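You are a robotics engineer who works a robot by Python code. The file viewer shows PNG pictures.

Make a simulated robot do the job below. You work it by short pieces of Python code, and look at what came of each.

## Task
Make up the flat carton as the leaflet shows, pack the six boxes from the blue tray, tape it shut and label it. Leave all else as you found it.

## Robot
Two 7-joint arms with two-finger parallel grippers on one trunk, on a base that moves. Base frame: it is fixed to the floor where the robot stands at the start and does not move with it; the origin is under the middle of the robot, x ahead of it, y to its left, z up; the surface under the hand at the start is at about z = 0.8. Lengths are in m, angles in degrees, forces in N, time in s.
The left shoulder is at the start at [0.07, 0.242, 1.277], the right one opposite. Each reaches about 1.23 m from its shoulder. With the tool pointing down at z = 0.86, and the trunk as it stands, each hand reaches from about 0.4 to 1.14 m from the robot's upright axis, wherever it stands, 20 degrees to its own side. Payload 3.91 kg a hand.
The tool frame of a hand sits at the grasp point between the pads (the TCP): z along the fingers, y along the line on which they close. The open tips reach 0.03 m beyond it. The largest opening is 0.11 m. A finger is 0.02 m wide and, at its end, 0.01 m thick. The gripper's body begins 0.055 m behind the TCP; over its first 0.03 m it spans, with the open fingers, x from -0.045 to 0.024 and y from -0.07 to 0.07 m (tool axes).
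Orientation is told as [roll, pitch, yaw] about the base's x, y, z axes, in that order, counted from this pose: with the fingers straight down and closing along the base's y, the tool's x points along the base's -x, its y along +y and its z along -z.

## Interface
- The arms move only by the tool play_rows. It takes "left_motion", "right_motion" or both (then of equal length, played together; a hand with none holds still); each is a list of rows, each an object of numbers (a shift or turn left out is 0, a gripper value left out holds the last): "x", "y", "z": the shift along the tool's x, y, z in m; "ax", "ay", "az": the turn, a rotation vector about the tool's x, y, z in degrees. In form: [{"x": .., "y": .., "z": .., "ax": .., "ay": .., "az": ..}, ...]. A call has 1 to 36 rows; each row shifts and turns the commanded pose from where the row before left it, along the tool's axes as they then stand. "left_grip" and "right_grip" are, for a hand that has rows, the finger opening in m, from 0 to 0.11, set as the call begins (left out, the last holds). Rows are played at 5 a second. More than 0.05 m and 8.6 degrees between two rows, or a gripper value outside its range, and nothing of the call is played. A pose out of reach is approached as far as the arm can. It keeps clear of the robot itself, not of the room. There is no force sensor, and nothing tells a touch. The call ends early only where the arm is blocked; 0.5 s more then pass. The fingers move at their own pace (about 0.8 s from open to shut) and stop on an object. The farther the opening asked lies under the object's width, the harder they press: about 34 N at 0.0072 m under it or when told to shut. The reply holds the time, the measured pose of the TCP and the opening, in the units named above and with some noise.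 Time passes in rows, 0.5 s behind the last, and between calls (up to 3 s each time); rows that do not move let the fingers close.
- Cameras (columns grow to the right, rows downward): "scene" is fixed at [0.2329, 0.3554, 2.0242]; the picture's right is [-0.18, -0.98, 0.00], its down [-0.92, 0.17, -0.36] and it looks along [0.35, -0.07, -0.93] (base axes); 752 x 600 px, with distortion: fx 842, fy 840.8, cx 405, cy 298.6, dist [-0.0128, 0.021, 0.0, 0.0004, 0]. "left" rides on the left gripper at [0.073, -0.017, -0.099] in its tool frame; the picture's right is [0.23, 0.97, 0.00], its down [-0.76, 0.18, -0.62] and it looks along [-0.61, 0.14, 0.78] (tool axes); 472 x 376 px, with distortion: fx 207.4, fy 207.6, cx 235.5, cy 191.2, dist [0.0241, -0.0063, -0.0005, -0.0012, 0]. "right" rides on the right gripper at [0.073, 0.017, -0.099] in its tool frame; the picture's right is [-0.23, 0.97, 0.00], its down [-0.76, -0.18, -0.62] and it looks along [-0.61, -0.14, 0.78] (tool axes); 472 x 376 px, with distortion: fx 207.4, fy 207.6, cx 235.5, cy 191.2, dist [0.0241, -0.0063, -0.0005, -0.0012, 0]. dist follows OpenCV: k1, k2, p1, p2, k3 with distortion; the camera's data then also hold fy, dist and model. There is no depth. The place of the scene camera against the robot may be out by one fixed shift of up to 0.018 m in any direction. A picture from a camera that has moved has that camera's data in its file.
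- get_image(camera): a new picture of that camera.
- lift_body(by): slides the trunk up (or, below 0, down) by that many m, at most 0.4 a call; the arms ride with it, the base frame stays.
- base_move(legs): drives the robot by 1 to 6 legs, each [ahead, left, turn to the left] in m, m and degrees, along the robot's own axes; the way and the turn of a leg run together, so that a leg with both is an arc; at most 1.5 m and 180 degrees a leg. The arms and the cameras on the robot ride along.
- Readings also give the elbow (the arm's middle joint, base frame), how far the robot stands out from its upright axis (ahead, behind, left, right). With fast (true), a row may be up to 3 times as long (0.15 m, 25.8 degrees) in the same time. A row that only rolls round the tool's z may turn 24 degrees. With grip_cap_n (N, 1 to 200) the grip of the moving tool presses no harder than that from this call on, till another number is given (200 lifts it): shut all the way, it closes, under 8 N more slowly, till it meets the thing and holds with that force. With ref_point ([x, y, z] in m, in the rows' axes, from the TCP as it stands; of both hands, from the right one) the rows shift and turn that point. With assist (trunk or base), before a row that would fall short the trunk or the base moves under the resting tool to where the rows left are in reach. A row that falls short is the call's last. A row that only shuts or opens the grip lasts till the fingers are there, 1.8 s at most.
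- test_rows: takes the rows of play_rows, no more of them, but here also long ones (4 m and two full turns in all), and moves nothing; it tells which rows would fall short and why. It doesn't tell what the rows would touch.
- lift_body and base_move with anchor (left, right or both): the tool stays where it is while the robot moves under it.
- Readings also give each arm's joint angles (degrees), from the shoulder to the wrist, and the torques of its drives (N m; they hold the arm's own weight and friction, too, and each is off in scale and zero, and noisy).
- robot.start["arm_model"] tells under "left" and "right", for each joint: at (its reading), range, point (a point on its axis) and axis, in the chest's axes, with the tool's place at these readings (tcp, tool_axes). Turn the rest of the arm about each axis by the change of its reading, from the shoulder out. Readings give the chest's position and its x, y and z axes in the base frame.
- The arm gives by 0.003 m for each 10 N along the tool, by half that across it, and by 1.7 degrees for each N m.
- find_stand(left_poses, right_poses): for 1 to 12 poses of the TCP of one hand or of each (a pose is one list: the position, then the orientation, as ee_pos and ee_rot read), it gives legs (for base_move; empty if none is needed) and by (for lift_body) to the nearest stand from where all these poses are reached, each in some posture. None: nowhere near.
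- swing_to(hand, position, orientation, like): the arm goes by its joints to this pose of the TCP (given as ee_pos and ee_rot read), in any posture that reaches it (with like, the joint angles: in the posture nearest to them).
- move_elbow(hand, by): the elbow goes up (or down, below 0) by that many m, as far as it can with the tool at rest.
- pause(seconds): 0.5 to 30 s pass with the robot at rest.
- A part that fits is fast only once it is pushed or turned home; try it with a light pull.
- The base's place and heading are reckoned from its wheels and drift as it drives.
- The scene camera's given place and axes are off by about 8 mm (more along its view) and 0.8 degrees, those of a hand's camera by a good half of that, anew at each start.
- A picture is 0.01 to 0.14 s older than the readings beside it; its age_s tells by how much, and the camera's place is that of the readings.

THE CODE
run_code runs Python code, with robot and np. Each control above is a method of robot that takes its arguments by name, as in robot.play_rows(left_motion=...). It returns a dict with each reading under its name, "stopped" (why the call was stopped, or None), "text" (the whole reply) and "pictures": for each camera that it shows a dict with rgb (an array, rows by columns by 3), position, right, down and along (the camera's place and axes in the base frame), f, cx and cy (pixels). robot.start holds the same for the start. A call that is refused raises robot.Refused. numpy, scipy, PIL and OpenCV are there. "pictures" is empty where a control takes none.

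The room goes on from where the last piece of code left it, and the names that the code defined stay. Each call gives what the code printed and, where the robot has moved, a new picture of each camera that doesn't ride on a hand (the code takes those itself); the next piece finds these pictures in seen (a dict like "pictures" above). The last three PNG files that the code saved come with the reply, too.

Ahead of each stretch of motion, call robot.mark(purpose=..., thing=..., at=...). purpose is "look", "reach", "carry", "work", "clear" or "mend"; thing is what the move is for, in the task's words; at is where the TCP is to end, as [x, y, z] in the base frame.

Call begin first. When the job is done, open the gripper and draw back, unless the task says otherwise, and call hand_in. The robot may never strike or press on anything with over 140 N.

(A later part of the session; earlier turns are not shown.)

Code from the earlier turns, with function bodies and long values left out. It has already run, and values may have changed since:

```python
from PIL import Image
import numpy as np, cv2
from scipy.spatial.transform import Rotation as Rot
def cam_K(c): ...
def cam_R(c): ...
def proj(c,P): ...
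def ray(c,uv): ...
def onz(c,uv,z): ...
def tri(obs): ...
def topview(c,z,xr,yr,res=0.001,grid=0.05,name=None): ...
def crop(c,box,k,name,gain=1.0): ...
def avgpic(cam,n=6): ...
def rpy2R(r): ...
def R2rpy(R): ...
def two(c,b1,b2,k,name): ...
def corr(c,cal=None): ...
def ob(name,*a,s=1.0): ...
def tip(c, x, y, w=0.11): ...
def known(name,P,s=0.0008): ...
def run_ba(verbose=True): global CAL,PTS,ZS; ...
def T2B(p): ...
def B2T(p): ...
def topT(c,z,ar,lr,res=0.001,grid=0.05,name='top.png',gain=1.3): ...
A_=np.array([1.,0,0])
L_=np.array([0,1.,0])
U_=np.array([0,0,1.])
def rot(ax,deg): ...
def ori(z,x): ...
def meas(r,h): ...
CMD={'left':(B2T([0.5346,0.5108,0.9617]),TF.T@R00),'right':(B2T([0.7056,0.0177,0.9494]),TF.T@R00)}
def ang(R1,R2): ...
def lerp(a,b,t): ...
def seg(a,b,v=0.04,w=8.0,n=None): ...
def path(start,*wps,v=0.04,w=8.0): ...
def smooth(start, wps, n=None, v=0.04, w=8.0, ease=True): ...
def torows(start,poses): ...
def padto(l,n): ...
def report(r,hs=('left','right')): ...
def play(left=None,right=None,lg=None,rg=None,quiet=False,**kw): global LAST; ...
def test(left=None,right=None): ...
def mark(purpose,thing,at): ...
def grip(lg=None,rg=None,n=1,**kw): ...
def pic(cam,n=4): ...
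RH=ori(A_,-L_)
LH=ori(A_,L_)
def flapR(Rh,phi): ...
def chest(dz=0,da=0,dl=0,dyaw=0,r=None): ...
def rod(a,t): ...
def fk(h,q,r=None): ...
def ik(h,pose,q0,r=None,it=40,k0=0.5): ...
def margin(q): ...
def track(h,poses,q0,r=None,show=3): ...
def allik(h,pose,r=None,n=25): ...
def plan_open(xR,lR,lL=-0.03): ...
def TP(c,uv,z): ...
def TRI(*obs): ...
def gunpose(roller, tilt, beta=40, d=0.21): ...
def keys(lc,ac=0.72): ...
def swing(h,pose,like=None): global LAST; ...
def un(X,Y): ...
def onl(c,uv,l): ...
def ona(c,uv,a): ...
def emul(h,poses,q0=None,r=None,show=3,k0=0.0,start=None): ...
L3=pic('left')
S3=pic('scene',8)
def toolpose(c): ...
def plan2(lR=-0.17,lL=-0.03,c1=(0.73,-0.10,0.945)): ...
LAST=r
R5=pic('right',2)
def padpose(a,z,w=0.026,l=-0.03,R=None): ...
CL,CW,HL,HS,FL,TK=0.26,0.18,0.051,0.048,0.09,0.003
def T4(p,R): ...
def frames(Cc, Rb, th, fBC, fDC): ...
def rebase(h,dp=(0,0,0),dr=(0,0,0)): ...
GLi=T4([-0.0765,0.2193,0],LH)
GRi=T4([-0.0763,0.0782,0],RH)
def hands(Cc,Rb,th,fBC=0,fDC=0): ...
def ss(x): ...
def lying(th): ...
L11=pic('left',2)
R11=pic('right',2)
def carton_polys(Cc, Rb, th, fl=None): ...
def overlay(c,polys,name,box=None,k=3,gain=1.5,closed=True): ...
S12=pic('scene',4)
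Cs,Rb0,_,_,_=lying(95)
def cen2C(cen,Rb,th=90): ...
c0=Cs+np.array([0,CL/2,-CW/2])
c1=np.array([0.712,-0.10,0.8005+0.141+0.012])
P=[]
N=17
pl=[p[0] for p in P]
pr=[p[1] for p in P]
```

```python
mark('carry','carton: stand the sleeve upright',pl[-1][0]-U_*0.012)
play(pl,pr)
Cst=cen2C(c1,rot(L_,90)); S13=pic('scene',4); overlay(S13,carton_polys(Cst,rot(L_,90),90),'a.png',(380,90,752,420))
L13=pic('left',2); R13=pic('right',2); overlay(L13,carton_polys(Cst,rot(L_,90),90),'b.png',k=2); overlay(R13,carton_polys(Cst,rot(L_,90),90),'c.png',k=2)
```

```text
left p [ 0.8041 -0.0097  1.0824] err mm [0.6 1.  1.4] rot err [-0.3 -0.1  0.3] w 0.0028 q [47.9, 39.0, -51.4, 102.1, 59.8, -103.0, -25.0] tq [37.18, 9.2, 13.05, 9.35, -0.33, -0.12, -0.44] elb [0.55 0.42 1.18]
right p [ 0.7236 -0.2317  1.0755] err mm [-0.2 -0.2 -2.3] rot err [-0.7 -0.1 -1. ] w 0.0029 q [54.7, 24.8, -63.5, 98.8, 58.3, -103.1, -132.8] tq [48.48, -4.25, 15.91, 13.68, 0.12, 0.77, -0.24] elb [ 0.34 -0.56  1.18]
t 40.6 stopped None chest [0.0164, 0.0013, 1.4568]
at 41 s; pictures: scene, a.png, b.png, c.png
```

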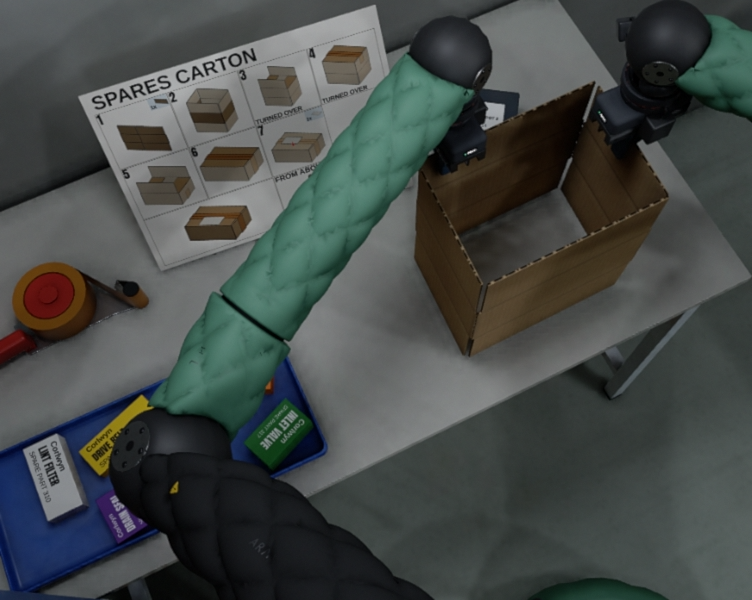

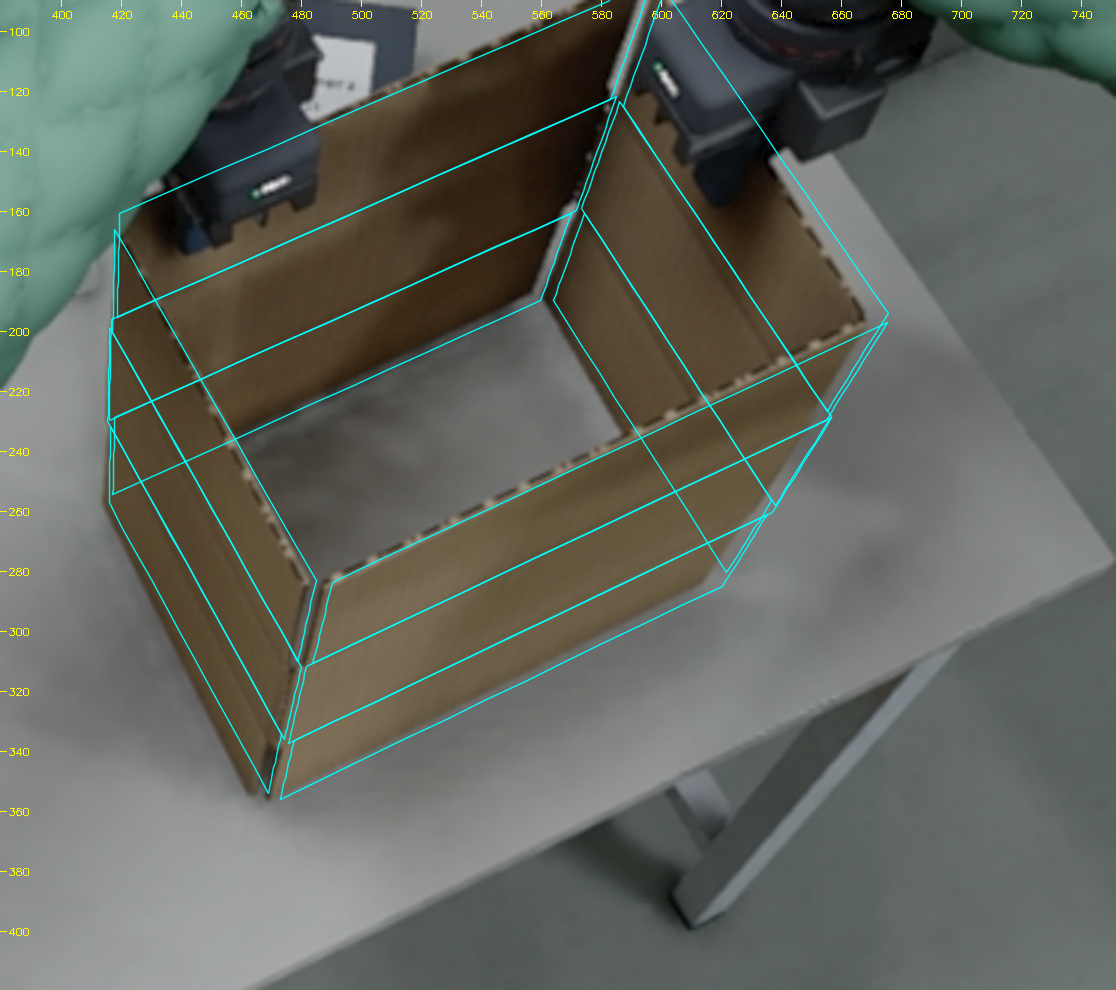

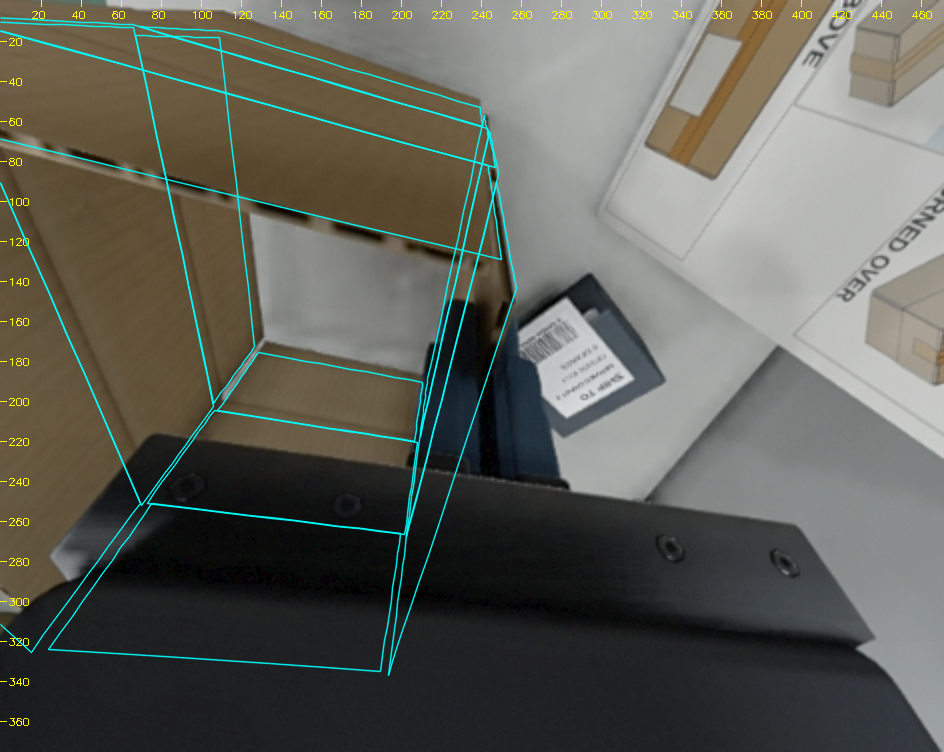

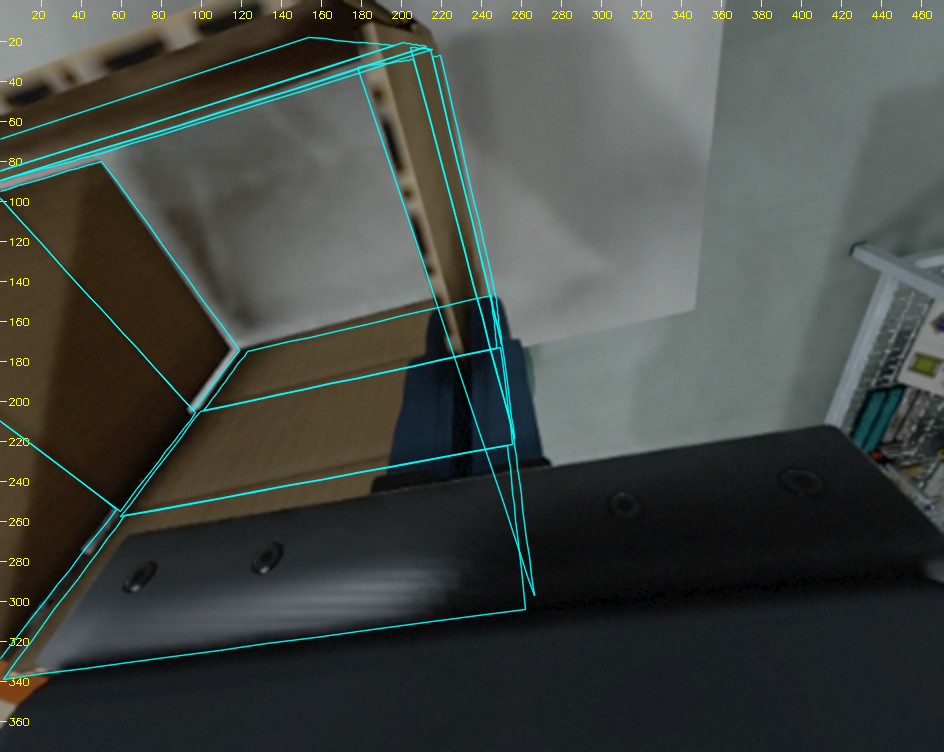

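```python
print('trolley foot',TP(R13,[(426,125)],0.0).round(2))
Rst=rot(L_,90)
mark('work','carton: set the corner folds',hands(Cst,Rst,104)[1][0])
P=[hands(Cst,Rst,t) for t in (95,100,104)]
play([p[0] for p in P],[p[1] for p in P])
S14=pic('scene',4); overlay(S14,carton_polys(Cst,Rst,104),'a.png',(380,60,752,420))
```

```text
trolley foot [[ 0.09 -1.22  0.  ]]
left p [ 0.8041 -0.0094  1.0828] err mm [0.6 1.3 1.8] rot err [-0.6 -0.1  0.5] w 0.0028 q [47.8, 39.0, -51.4, 101.8, 59.7, -102.8, -25.1] tq [36.99, 8.33, 13.13, 9.47, -0.06, -0.09, -0.57] elb [0.55 0.42 1.18]
right p [ 0.7258 -0.2492  1.0766] err mm [-0.7  1.2 -1.2] rot err [-1. -0. -1.] w 0.0029 q [57.9, 27.1, -67.3, 98.2, 61.3, -100.0, -146.7] tq [50.34, -4.9, 16.1, 12.32, 0.5, 0.95, -0.48] elb [ 0.35 -0.58  1.21]
t 41.7 stopped None chest [0.0143, 0.0012, 1.4598]
at 42 s; pictures: scene, a.png
```

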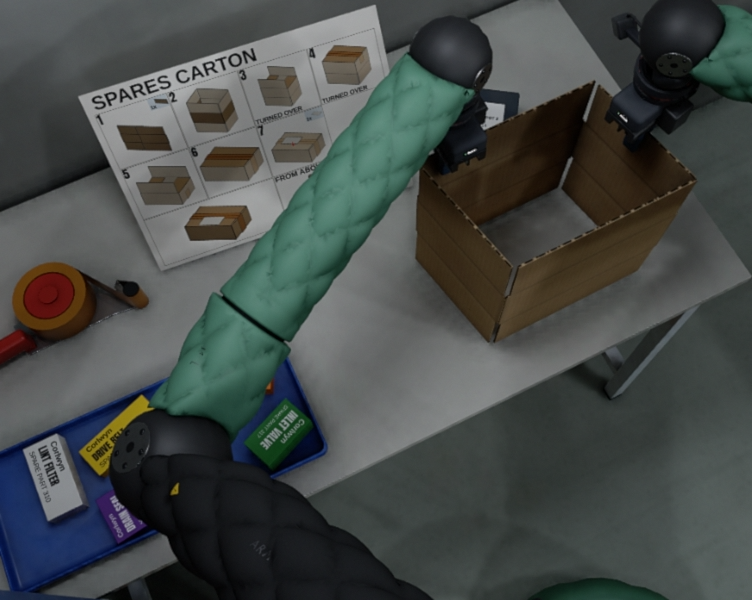

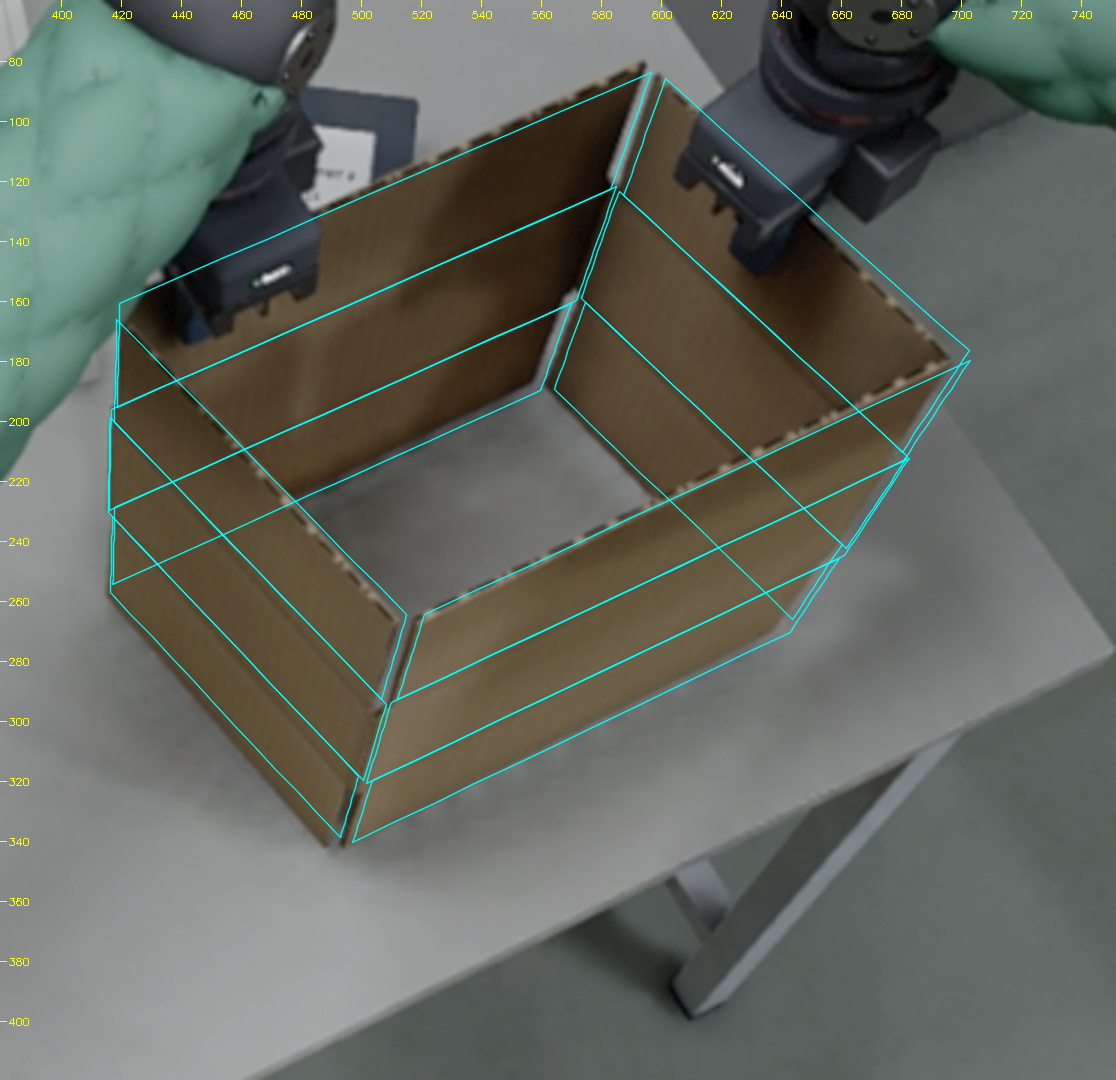

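```python
Cs2=Cst-U_*0.0115
P=[hands(Cst-U_*dz,Rst,t) for t,dz in ((109,0.002),(114,0.005),(114,0.009),(112,0.0115))]
play([p[0] for p in P],[p[1] for p in P])
mark('clear','carton: let the folds spring back',hands(Cs2,Rst,92)[1][0])
P=[hands(Cs2,Rst,t) for t in (106,99,94,92,92)]
play(None,[p[1] for p in P],None,0.07)
S15=pic('scene',4); overlay(S15,carton_polys(Cs2,Rst,90),'a.png',(380,60,752,420)); report(LAST,['left'])
```

```text
left p [ 0.8039 -0.0112  1.0714] err mm [ 0.4 -0.5  1.9] rot err [-0.7 -0.1  0.4] w 0.0028 q [47.2, 38.8, -51.7, 101.3, 59.2, -101.8, -25.5] tq [36.27, 6.43, 12.31, 9.47, -0.04, 0.07, -0.41] elb [0.55 0.42 1.18]
right p [ 0.7288 -0.2627  1.0657] err mm [-1.3 -2.  -0.6] rot err [-1.2 -0.2 -0.9] w 0.0029 q [58.4, 28.0, -68.6, 97.2, 61.7, -98.4, -155.7] tq [47.08, -5.76, 13.35, 13.41, 0.78, 1.4, -0.28] elb [ 0.35 -0.59  1.21]
t 42.9 stopped None chest [0.0136, 0.0016, 1.4583]
right p [ 0.7243 -0.2339  1.0639] err mm [ 0.4  0.3 -2.4] rot err [-0.1 -0.2  0.1] w 0.0701 q [56.0, 25.7, -66.2, 97.9, 59.9, -100.1, -135.5] tq [47.83, -0.61, 15.09, 10.47, -0.18, 0.27, 0.27] elb [ 0.35 -0.57  1.19]
t 44.1 stopped None chest [0.0149, 0.0023, 1.4583]
left p [ 0.8042 -0.0124  1.0693] err mm [ 0.7 -1.7 -0.2] rot err [-0.8 -0.1  0.2] w 0.0028 q [47.2, 38.8, -51.7, 101.3, 59.2, -101.7, -25.6] tq [35.99, 11.29, 13.01, 8.55, -0.56, -1.1, -0.31] elb [0.55 0.42 1.18]
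t 44.1 stopped None chest [0.0149, 0.0023, 1.4583]
at 44 s; pictures: scene, a.png
```

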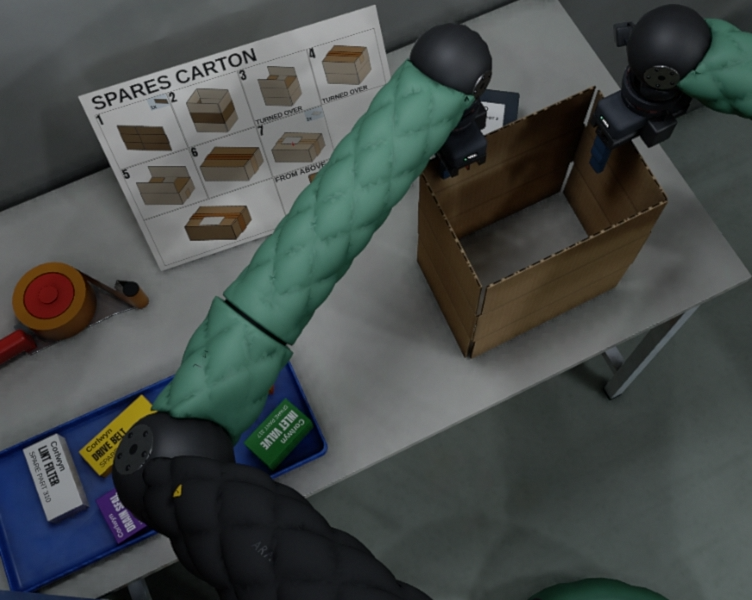

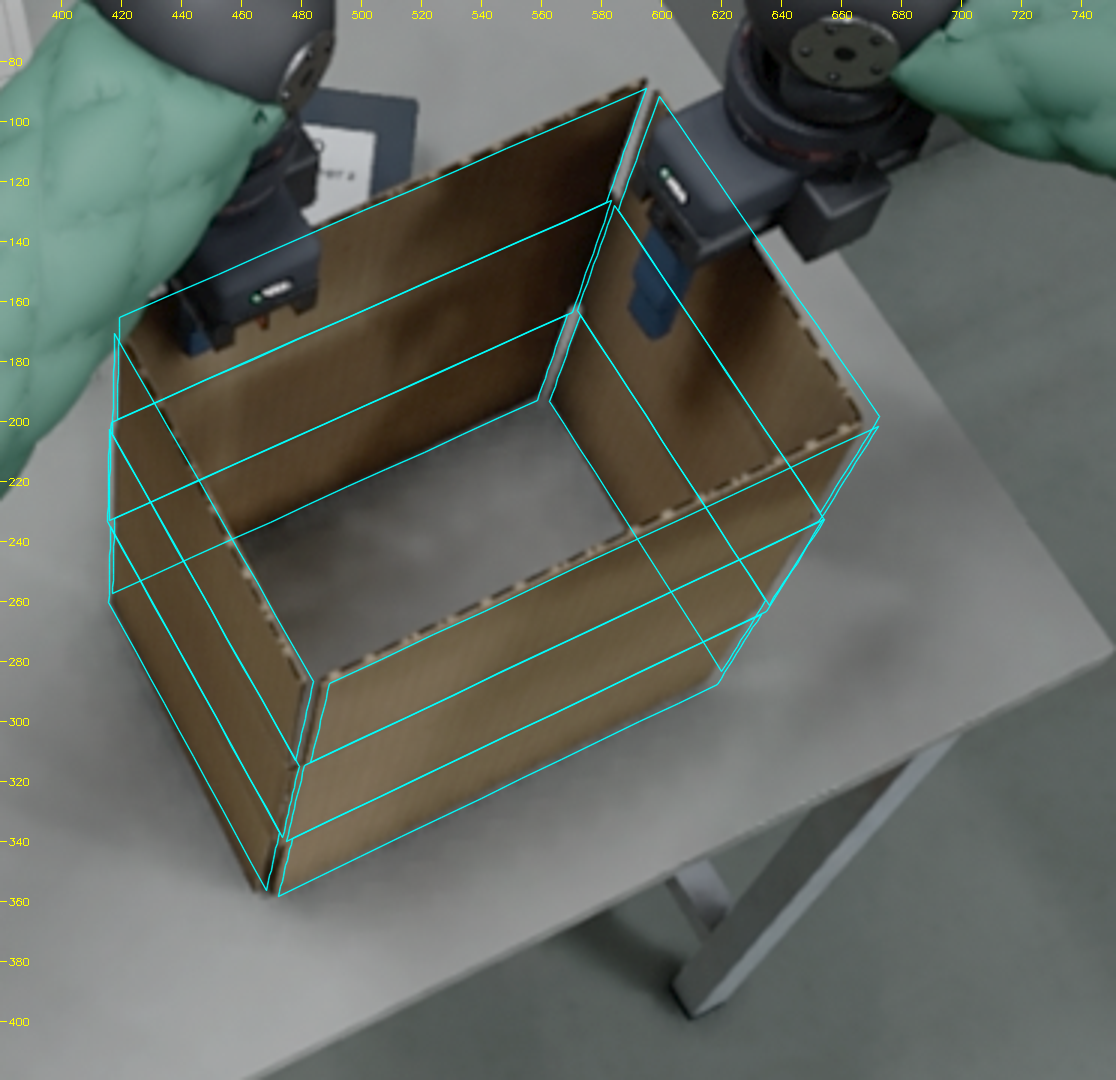

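```python
rebase('right',(0.3,0.3,-2.0)); rebase('left',(0.5,0,1.0),(-0.3,0,0))
def pushpose(hinge,inw,phi,r,R,corners,gap=0.0,t=0.0015):
    # flap hinged at 'hinge' (mid-plane), folding toward unit vector inw by phi; tool corners touch its outer face
    f=np.radians(phi); d=U_*np.cos(f)+inw*np.sin(f); n=U_*np.sin(f)-inw*np.cos(f)
    Cn=np.array(corners)@R.T; c=Cn.mean(0); off=((Cn-c)@n).min()
    return (np.array(hinge)+d*r+n*(t+gap-off)-c,R)
TIPS=[(x,y,0.03) for x in (-.0095,.0095) for y in (-.0075,.0075)]
def onefinger(w,s): return [(x,s*y,0.03) for x in (-.0095,.0095) for y in (w/2,w/2+0.007)]
s20,c20=np.sin(np.radians(20)),np.cos(np.radians(20))
RLs=ori([0,-s20,-c20],L_); RRs=ori([0.14,s20,-c20],A_)
cen=np.array([0.714,-0.099]); zs=0.9895
def shortL(phi,gap=0,r=0.062): return pushpose([0.707,cen[1]+0.1315,zs],-L_,phi,r,RLs,TIPS,gap)
def shortR(phi,gap=0,r=0.062): return pushpose([0.707,cen[1]-0.1315,zs],L_,phi,r,RRs,onefinger(0.04,1),gap)
print(shortL(0,0.008)[0],shortR(0,0.008)[0],shortL(118)[0],shortR(118)[0],RRs[:,1])
p,R=CMD['left']
pl=[(p,R),(p,R),(p+U_*0.015,R)]+smooth((p+U_*0.015,R),[(p+U_*0.056,R),(np.array([0.76,0.055,1.135]),lerp((p,R),shortL(0),0.5)[1]),(shortL(0,0.012)[0]+U_*0.03,RLs),shortL(0,0.008)],v=0.035)
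for q in pl: print((q[0]+0.03*q[1][:,2]).round(3),end=' ')
pr=seg(CMD['right'],shortR(0,0.008),n=len(pl))
fl=[shortL(x) for x in np.linspace(0,118,13)]; fr=[shortR(x) for x in np.linspace(0,118,13)]
emul('left',pl+fl,show=6); emul('right',pr+fr,show=6); test(pl+fl,pr+fr);
```

```text
[0.707      0.06118768 1.07969078] [ 0.70284056 -0.23181815  1.08745598] [ 0.707      -0.01600076  0.99614146] [ 0.70284056 -0.1614969   1.0007479 ] [ 6.93889390e-18 -9.39692621e-01 -3.42020143e-01]
[ 0.804 -0.011  1.041] [ 0.804 -0.011  1.041] [ 0.804 -0.011  1.056] [ 0.804 -0.011  1.075] [0.794 0.003 1.098] [0.776 0.027 1.102] [0.754 0.048 1.102] [0.726 0.053 1.09 ] [0.708 0.053 1.066] [0.707 0.051 1.052] 0 [  47.   39.  -52.  100.   59. -102.  -27.] err 0.000 m 13 elb [0.55 0.42 1.18]
6 [ 41.  49. -42. 112.  69. -96. -26.] err 0.000 m 19 elb [0.51 0.51 1.19]
12 [ 32.  49. -41. 116.  68. -85. -25.] err 0.000 m 28 elb [0.47 0.52 1.16]
18 [ 32.  44. -44. 113.  62. -84. -25.] err 0.000 m 31 elb [0.47 0.48 1.13]
22 [ 31.  43. -45. 111.  61. -81. -26.] err 0.000 m 33 elb [0.46 0.48 1.12]
max elbow l 0.55 min margin 11
0 [  55.   26.  -65.   97.   61.  -99. -136.] err 0.000 m 16 elb [ 0.35 -0.57  1.18]
6 [  51.   29.  -60.  102.   64.  -90. -136.] err 0.000 m 25 elb [ 0.31 -0.59  1.16]
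12 [  49.   28.  -58.  104.   65.  -86. -134.] err 0.000 m 29 elb [ 0.3  -0.58  1.15]
18 [  47.   25.  -60.  102.   61.  -84. -133.] err 0.000 m 31 elb [ 0.31 -0.55  1.12]
22 [  45.   25.  -61.   99.   59.  -81. -135.] err 0.000 m 34 elb [ 0.3  -0.55  1.11]
max elbow l -0.55 min margin 16
every row is in reach
at 44 s; pictures: scene
```

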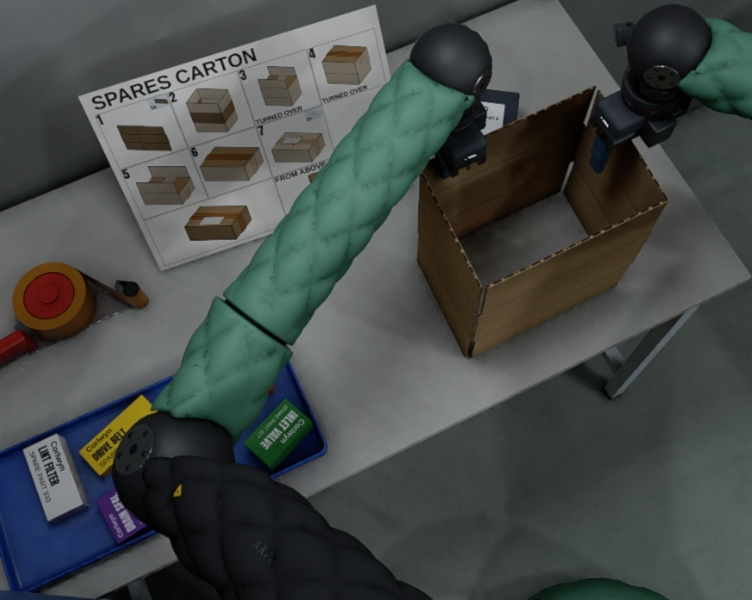

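```python
mark('reach','carton: short bottom flaps',pl[-1][0])
play(pl,pr,0.02,0.04)
S16=pic('scene',4); L16=pic('left',2); R16=pic('right',2)
Cm=np.array([cen[0]+0.09,cen[1]-0.13,0.9415]); pol=carton_polys(Cm,Rst,90)
overlay(S16,pol,'a.png',(380,60,752,420)); overlay(L16,pol,'b.png',k=2); overlay(R16,pol,'c.png',k=2)
```

```text
STOPPED time_s: 46.5
left_ee_pos: [0.6719, 0.2579, 1.1054]
left_ee_rot: [0.1, -17.4, -74.1]
left_gripper_width: 0.0199
left_joint angles: [38.0, 53.9, -44.9, 117.9, 71.4, -85.6, -23.9]
left_joint torques: [28.43, 19.51, 14.94, 7.78, -0.26, -0.36, -0.16]
left_elbow: [0.299, 0.6635, 1.2051]
right_ee_pos: [0.7407, -0.0216, 1.0867]
right_ee_rot: [-17.0, 6.3, -165.5]
right_gripper_width: 0.0399
right_joint angles: [49.9, 30.0, -57.9, 104.2, 65.3, -88.6, -134.7]
right_joint torques: [44.64, 2.87, 14.86, 12.23, 0.07, 0.48, 0.39]
right_elbow: [0.4537, -0.4819, 1.1601]
left joints allow a turn about the tool's z of: [150.0, -210.0]
right joints allow a turn about the tool's z of: [330.0, -40.0]
trunk travel left (down, up): [-0.902, 0.038]
robot x, y, heading: [-0.0047, 0.0015, 0.2]
stands out: [0.839, 0.27, 0.763, 0.578]
chest position: [0.0121, 0.0005, 1.4567]
chest axes: [[1.0, 0.0003, -0.0085], [-0.0003, 1.0, -0.0008], [0.0085, 0.0008, 1.0]]
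stopped in row 10 (left hand): the arm was blocked; the commanded pose is now the measured one
left p [0.7174 0.0575 1.1054] err mm [10.4 -3.7 25.7] rot err [ 2.6 -0.1 -0.5] w 0.0199 q [38.0, 53.9, -44.9, 117.9, 71.4, -85.6, -23.9] tq [28.43, 19.51, 14.94, 7.78, -0.26, -0.36, -0.16] elb [0.47 0.55 1.21]
right p [ 0.7044 -0.2301  1.0867] err mm [ 1.5  1.7 -0.8] rot err [-3.1  1.3  0.4] w 0.0399 q [49.9, 30.0, -57.9, 104.2, 65.3, -88.6, -134.7] tq [44.64, 2.87, 14.86, 12.23, 0.07, 0.48, 0.39] elb [ 0.3  -0.59  1.16]
t 46.5 stopped stopped in row 10 (left hand): the arm was blocked; the commanded pose is now the measured one chest [0.0121, 0.0005, 1.4567]
Traceback (most recent call last):
  File "code45", line 3, in <module>
    play(pl,pr,0.02,0.04)
    ~~~~^^^^^^^^^^^^^^^^^
  File "code9", line 69, in play
    raise RuntimeError('stopped')
RuntimeError: stopped
at 47 s; pictures: scene
```

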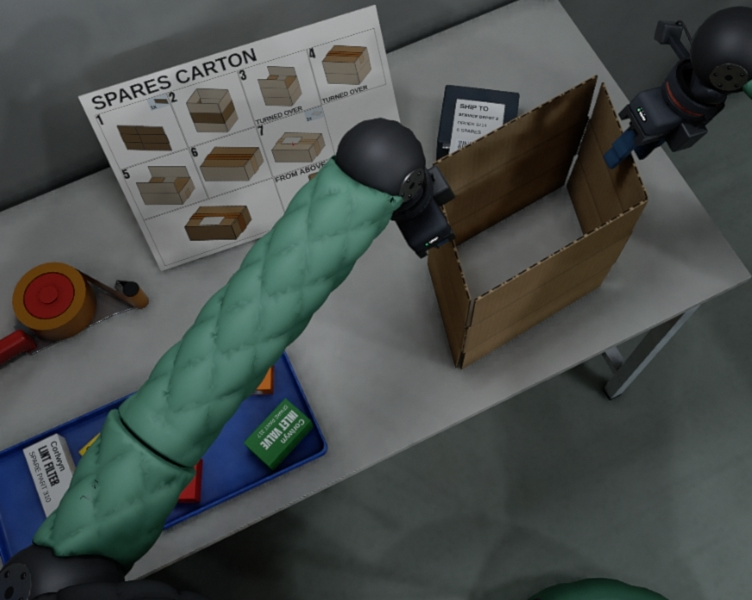

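```python
S16=pic('scene',4); L16=pic('left',2); R16=pic('right',2)
Cm=np.array([cen[0]+0.09,cen[1]-0.13,0.9415]); pol=carton_polys(Cm,Rst,90)
crop(S16,(380,50,700,390),4,'a.png',1.5); crop(L16,(0,0,472,376),2,'b.png',1.5); crop(R16,(0,0,472,376),2,'c.png',1.5)
print(TP(S16,[(597,76.5),(646,201),(474,300)],1.0825).round(3),TP(S16,[(602,80),(646,198),(470,300)],1.0795).round(3),TP(S16,[(463,367),(598,288),(568,186)],0.8).round(3))
```

```text
[[ 0.819 -0.24   1.082]
 [ 0.635 -0.199  1.082]
 [ 0.614  0.051  1.082]] [[ 0.813 -0.244  1.08 ]
 [ 0.64  -0.203  1.08 ]
 [ 0.617  0.054  1.08 ]] [[ 0.614  0.045  0.8  ]
 [ 0.634 -0.199  0.8  ]
 [ 0.808 -0.248  0.8  ]]
at 47 s; pictures: a.png, b.png, c.png
```

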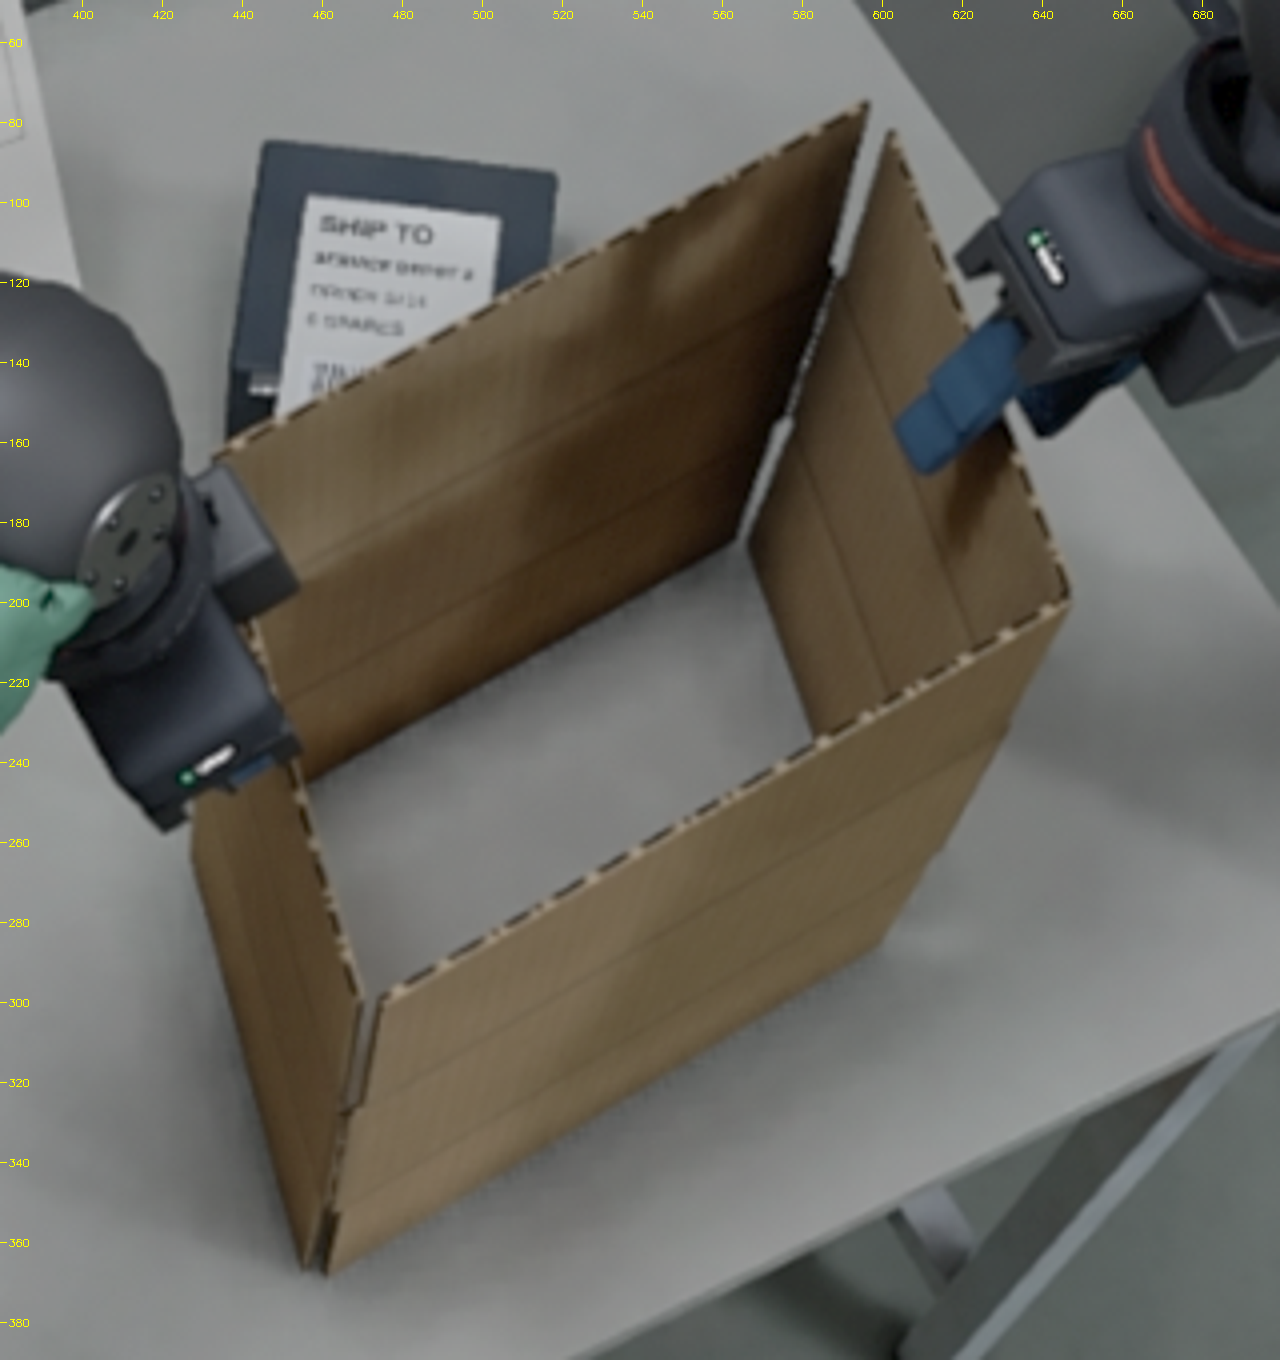

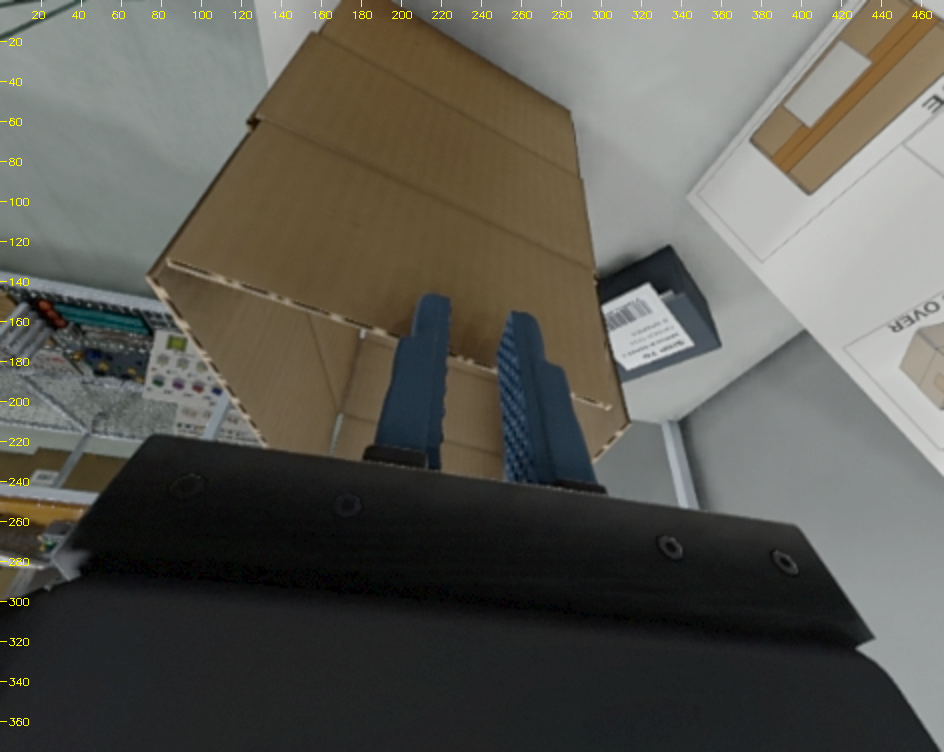

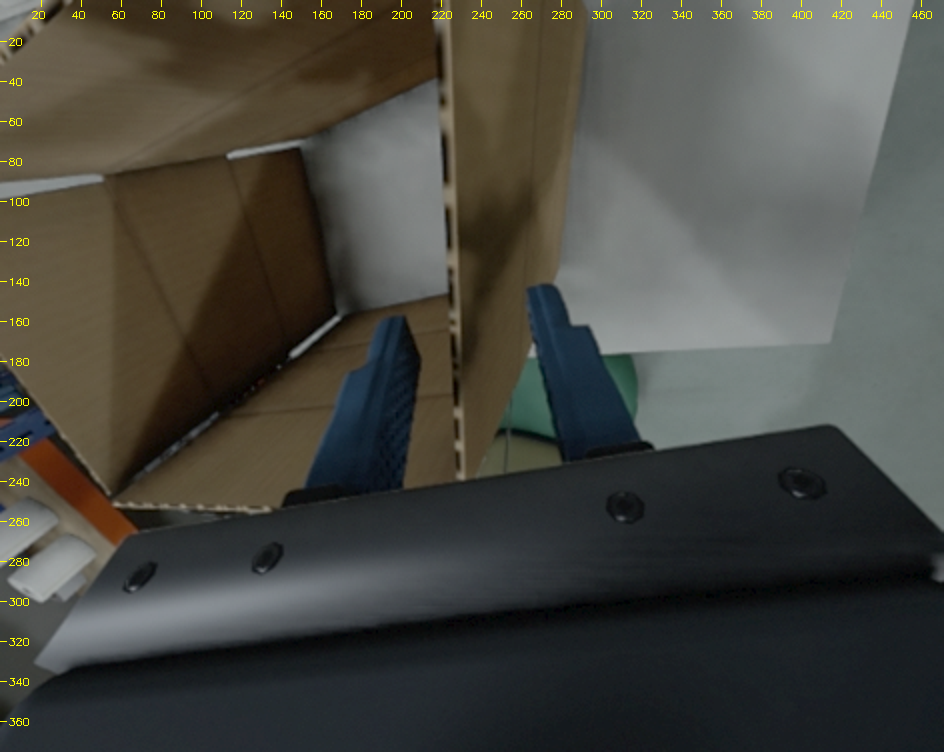

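```python
zS,zL=1.0795,1.0825
print('AB near',TRI((S16,(469.5,299.5)),(L16,(83,130))),TP(L16,[(83,130),(305,203)],zS).round(4))
print('AD left',TRI((S16,(474.5,299)),(L16,(73,137))),TP(L16,[(73,137),(314,212)],zL).round(4))
print('DC edge R',TP(R16,[(219,10),(224,130),(229,230)],zS).round(4),'S',TP(S16,[(602,81.5),(646,197)],zS).round(4))
print('AD left R',TP(R16,[(54,250)],zL).round(4))
print('floor corners L',TP(L16,[(284,54)],0.8035).round(4))
print(B2T(toolpose(L16)[0]),B2T(toolpose(R16)[0]))
```

```text
AB near (array([0.619415  , 0.05313294, 1.07603155]), [array([ 0.1, -0.3]), array([-0.4, -0.5])]) [[0.6223 0.0565 1.0795]
 [0.7827 0.0218 1.0795]]
AD left (array([0.61527503, 0.04951291, 1.08086493]), [array([-0.2,  0.4]), array([0.7, 0.8])]) [[0.6166 0.052  1.0825]
 [0.7942 0.015  1.0825]]
DC edge R [[ 0.7844 -0.2411  1.0795]
 [ 0.7385 -0.2302  1.0795]
 [ 0.6655 -0.2137  1.0795]] S [[ 0.8107 -0.2431  1.0795]
 [ 0.6411 -0.2034  1.0795]]
AD left R [[0.6168 0.0453 1.0825]]
floor corners L [[0.7836 0.0212 0.8035]]
[0.71700058 0.05697891 1.10381445] [ 0.70566372 -0.23056695  1.08732645]
at 47 s; pictures: none, as the robot has not moved
```

```python
def dirv(x): return np.array([-np.sin(np.radians(x)),np.cos(np.radians(x)),0])
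def shorthands(c,h,psi,z=1.066):
    d=dirv(psi); u=dirv(h); n=dirv(psi-90)
    c=np.array([c[0],c[1],z])
    return (c+u*0.13+n*0.0015,ori(-U_,d)),(c-u*0.13-n*0.0015,ori(-U_,-d))
def standpolys(c,h,psi,zc=0.9415,fl=None):
    Rb=rot(U_,h)@Rst; return carton_polys(cen2C([c[0],c[1],zc],Rb,psi-h),Rb,psi-h,fl)
c2=(0.7157,-0.0943); gl,gr=shorthands(c2,4.4,77.3)
p,R=CMD['left']
pl=smooth(CMD['left'],[(p+np.array([0,0.004,0.028]),lerp(CMD['left'],gl,0.15)[1]),(gl[0]+U_*0.066,lerp(CMD['left'],gl,0.95)[1]),(gl[0]+U_*0.04,gl[1]),gl],v=0.025)
for q in pl: print((q[0]+0.03*q[1][:,2]).round(3),round(ang(q[1],gl[1])),end=' | ')
pr=seg(CMD['right'],gr,n=8)
mark('mend','carton: pinch the short flaps to square it',gl[0])
emul('left',pl,show=0)
play(pl,pr,0.04,0.04)
L17=pic('left',2); R17=pic('right',2); pol=standpolys(c2,4.4,77.3)
overlay(L17,pol,'b.png',k=2); overlay(R17,pol,'c.png',k=2)
```

```text
[0.718 0.051 1.088] 75 | [0.718 0.053 1.102] 67 | [0.717 0.051 1.104] 59 | [0.716 0.049 1.104] 51 | [0.715 0.047 1.103] 43 | [0.713 0.045 1.103] 35 | [0.712 0.043 1.103] 27 | [0.71  0.041 1.102] 20 | [0.708 0.039 1.102] 12 | [0.706 0.037 1.096] 4 | [0.706 0.037 1.072] 0 | [0.706 0.037 1.047] 0 | [0.706 0.037 1.036] 0 | max elbow l 0.55 min margin 7
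left p [0.7044 0.034  1.0653] err mm [-1.6 -2.8 -0.7] rot err [-0.2 -0.1 -0. ] w 0.0399 q [45.1, 48.4, -56.5, 115.9, 62.8, -98.8, 60.3] tq [31.18, 15.17, 14.76, 8.21, -0.38, -0.49, -0.12] elb [0.52 0.5  1.2 ]
right p [ 0.727  -0.2279  1.0656] err mm [ 1.7 -2.5 -0.4] rot err [ 0.1 -0.1 -0.1] w 0.0399 q [55.1, 24.6, -64.4, 97.7, 58.8, -101.5, -121.2] tq [47.71, -1.28, 13.93, 11.42, -0.25, 0.24, 0.25] elb [ 0.35 -0.56  1.18]
t 50.3 stopped None chest [0.014, 0.0026, 1.4548]
at 50 s; pictures: scene, b.png, c.png
```

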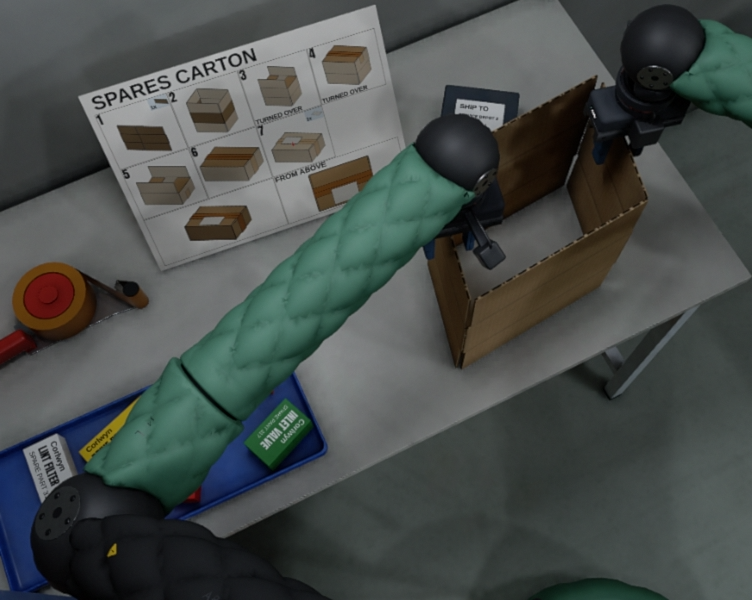

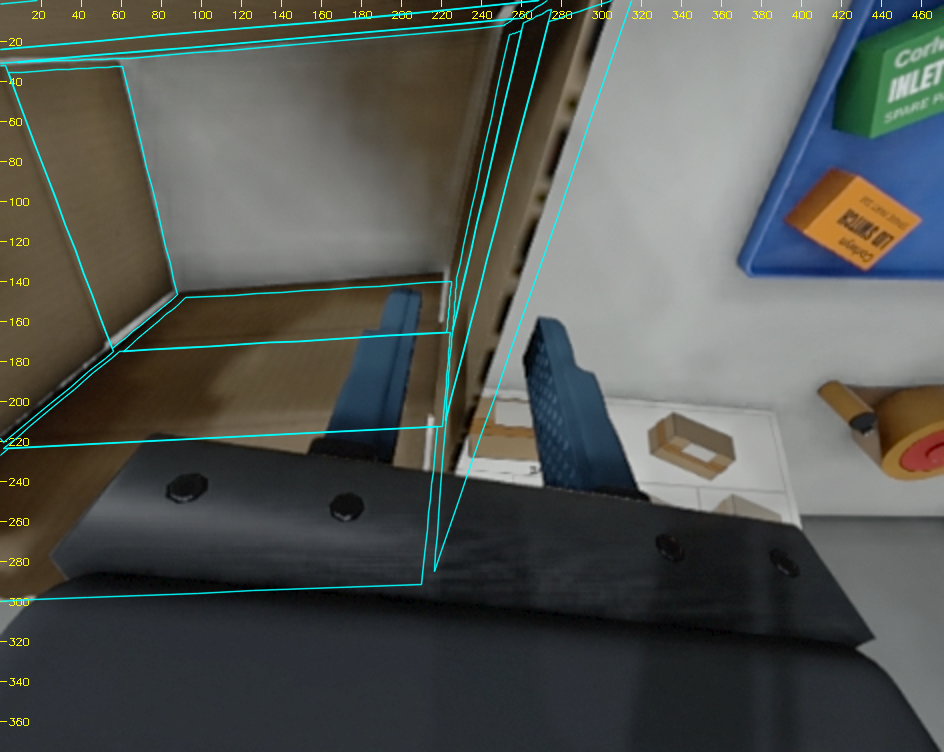

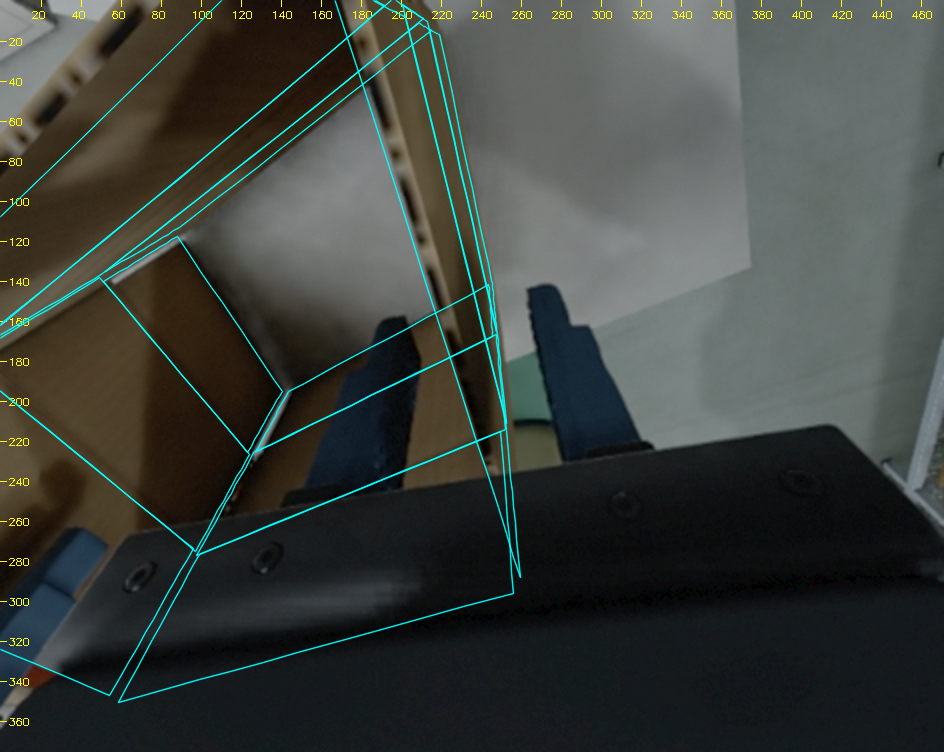

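```python
rebase('left',(-1.2,-2.3,-0.5),(-0.15,0,0)); rebase('right',(1.3,-2.2,-0.3))
grip(0.0,0.0)
c2=np.array([0.7157,-0.0966]); c3=np.array([0.712,-0.095])
P=[shorthands(c2,4.4,77.3,1.069)]
for t in np.linspace(0,1,8)[1:]: P.append(shorthands(c2+(c3-c2)*t,4.4+(-28-4.4)*t,77.3+(110-77.3)*t,1.072))
mark('work','carton: set the corner folds',P[-1][0][0])
play([p[0] for p in P],[p[1] for p in P])
S18=pic('scene',2); overlay(S18,standpolys(c3,-28,110,0.948),'a.png',(340,50,752,420))
```

```text
left p [0.705  0.0335 1.0663] err mm [ 0.2 -1.   0.8] rot err [ 0.1  0.  -0.1] w 0.0028 q [45.1, 48.4, -56.5, 115.9, 62.9, -98.9, 60.2] tq [31.96, 13.51, 14.11, 8.27, -0.43, -0.35, -0.07] elb [0.52 0.5  1.2 ]
right p [ 0.7272 -0.2278  1.0651] err mm [ 0.5 -0.3 -0.6] rot err [ 0.  -0.  -0.1] w 0.0029 q [55.1, 24.5, -64.4, 97.6, 58.8, -101.5, -121.2] tq [48.18, -1.38, 15.03, 11.06, 0.04, 0.1, 0.31] elb [ 0.35 -0.56  1.18]
t 51.1 stopped None chest [0.0139, 0.0029, 1.4548]
left p [0.7747 0.0227 1.0727] err mm [2.2 1.5 0.7] rot err [ 0.4  0.1 -0.7] w 0.0029 q [46.0, 43.6, -52.5, 106.8, 61.2, -101.7, 85.4] tq [37.35, 12.96, 16.98, 7.7, -0.32, 0.36, 0.46] elb [0.53 0.46 1.19]
right p [ 0.6534 -0.2108  1.0725] err mm [1.9 0.4 0.5] rot err [-0.3 -0.3 -1. ] w 0.0031 q [56.8, 29.5, -70.6, 108.5, 62.1, -99.8, -143.9] tq [43.81, -0.57, 13.78, 12.79, 0.45, 0.88, -0.64] elb [ 0.33 -0.59  1.2 ]
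t 53.2 stopped None chest [0.0146, 0.0015, 1.4565]
at 53 s; pictures: scene, a.png
```

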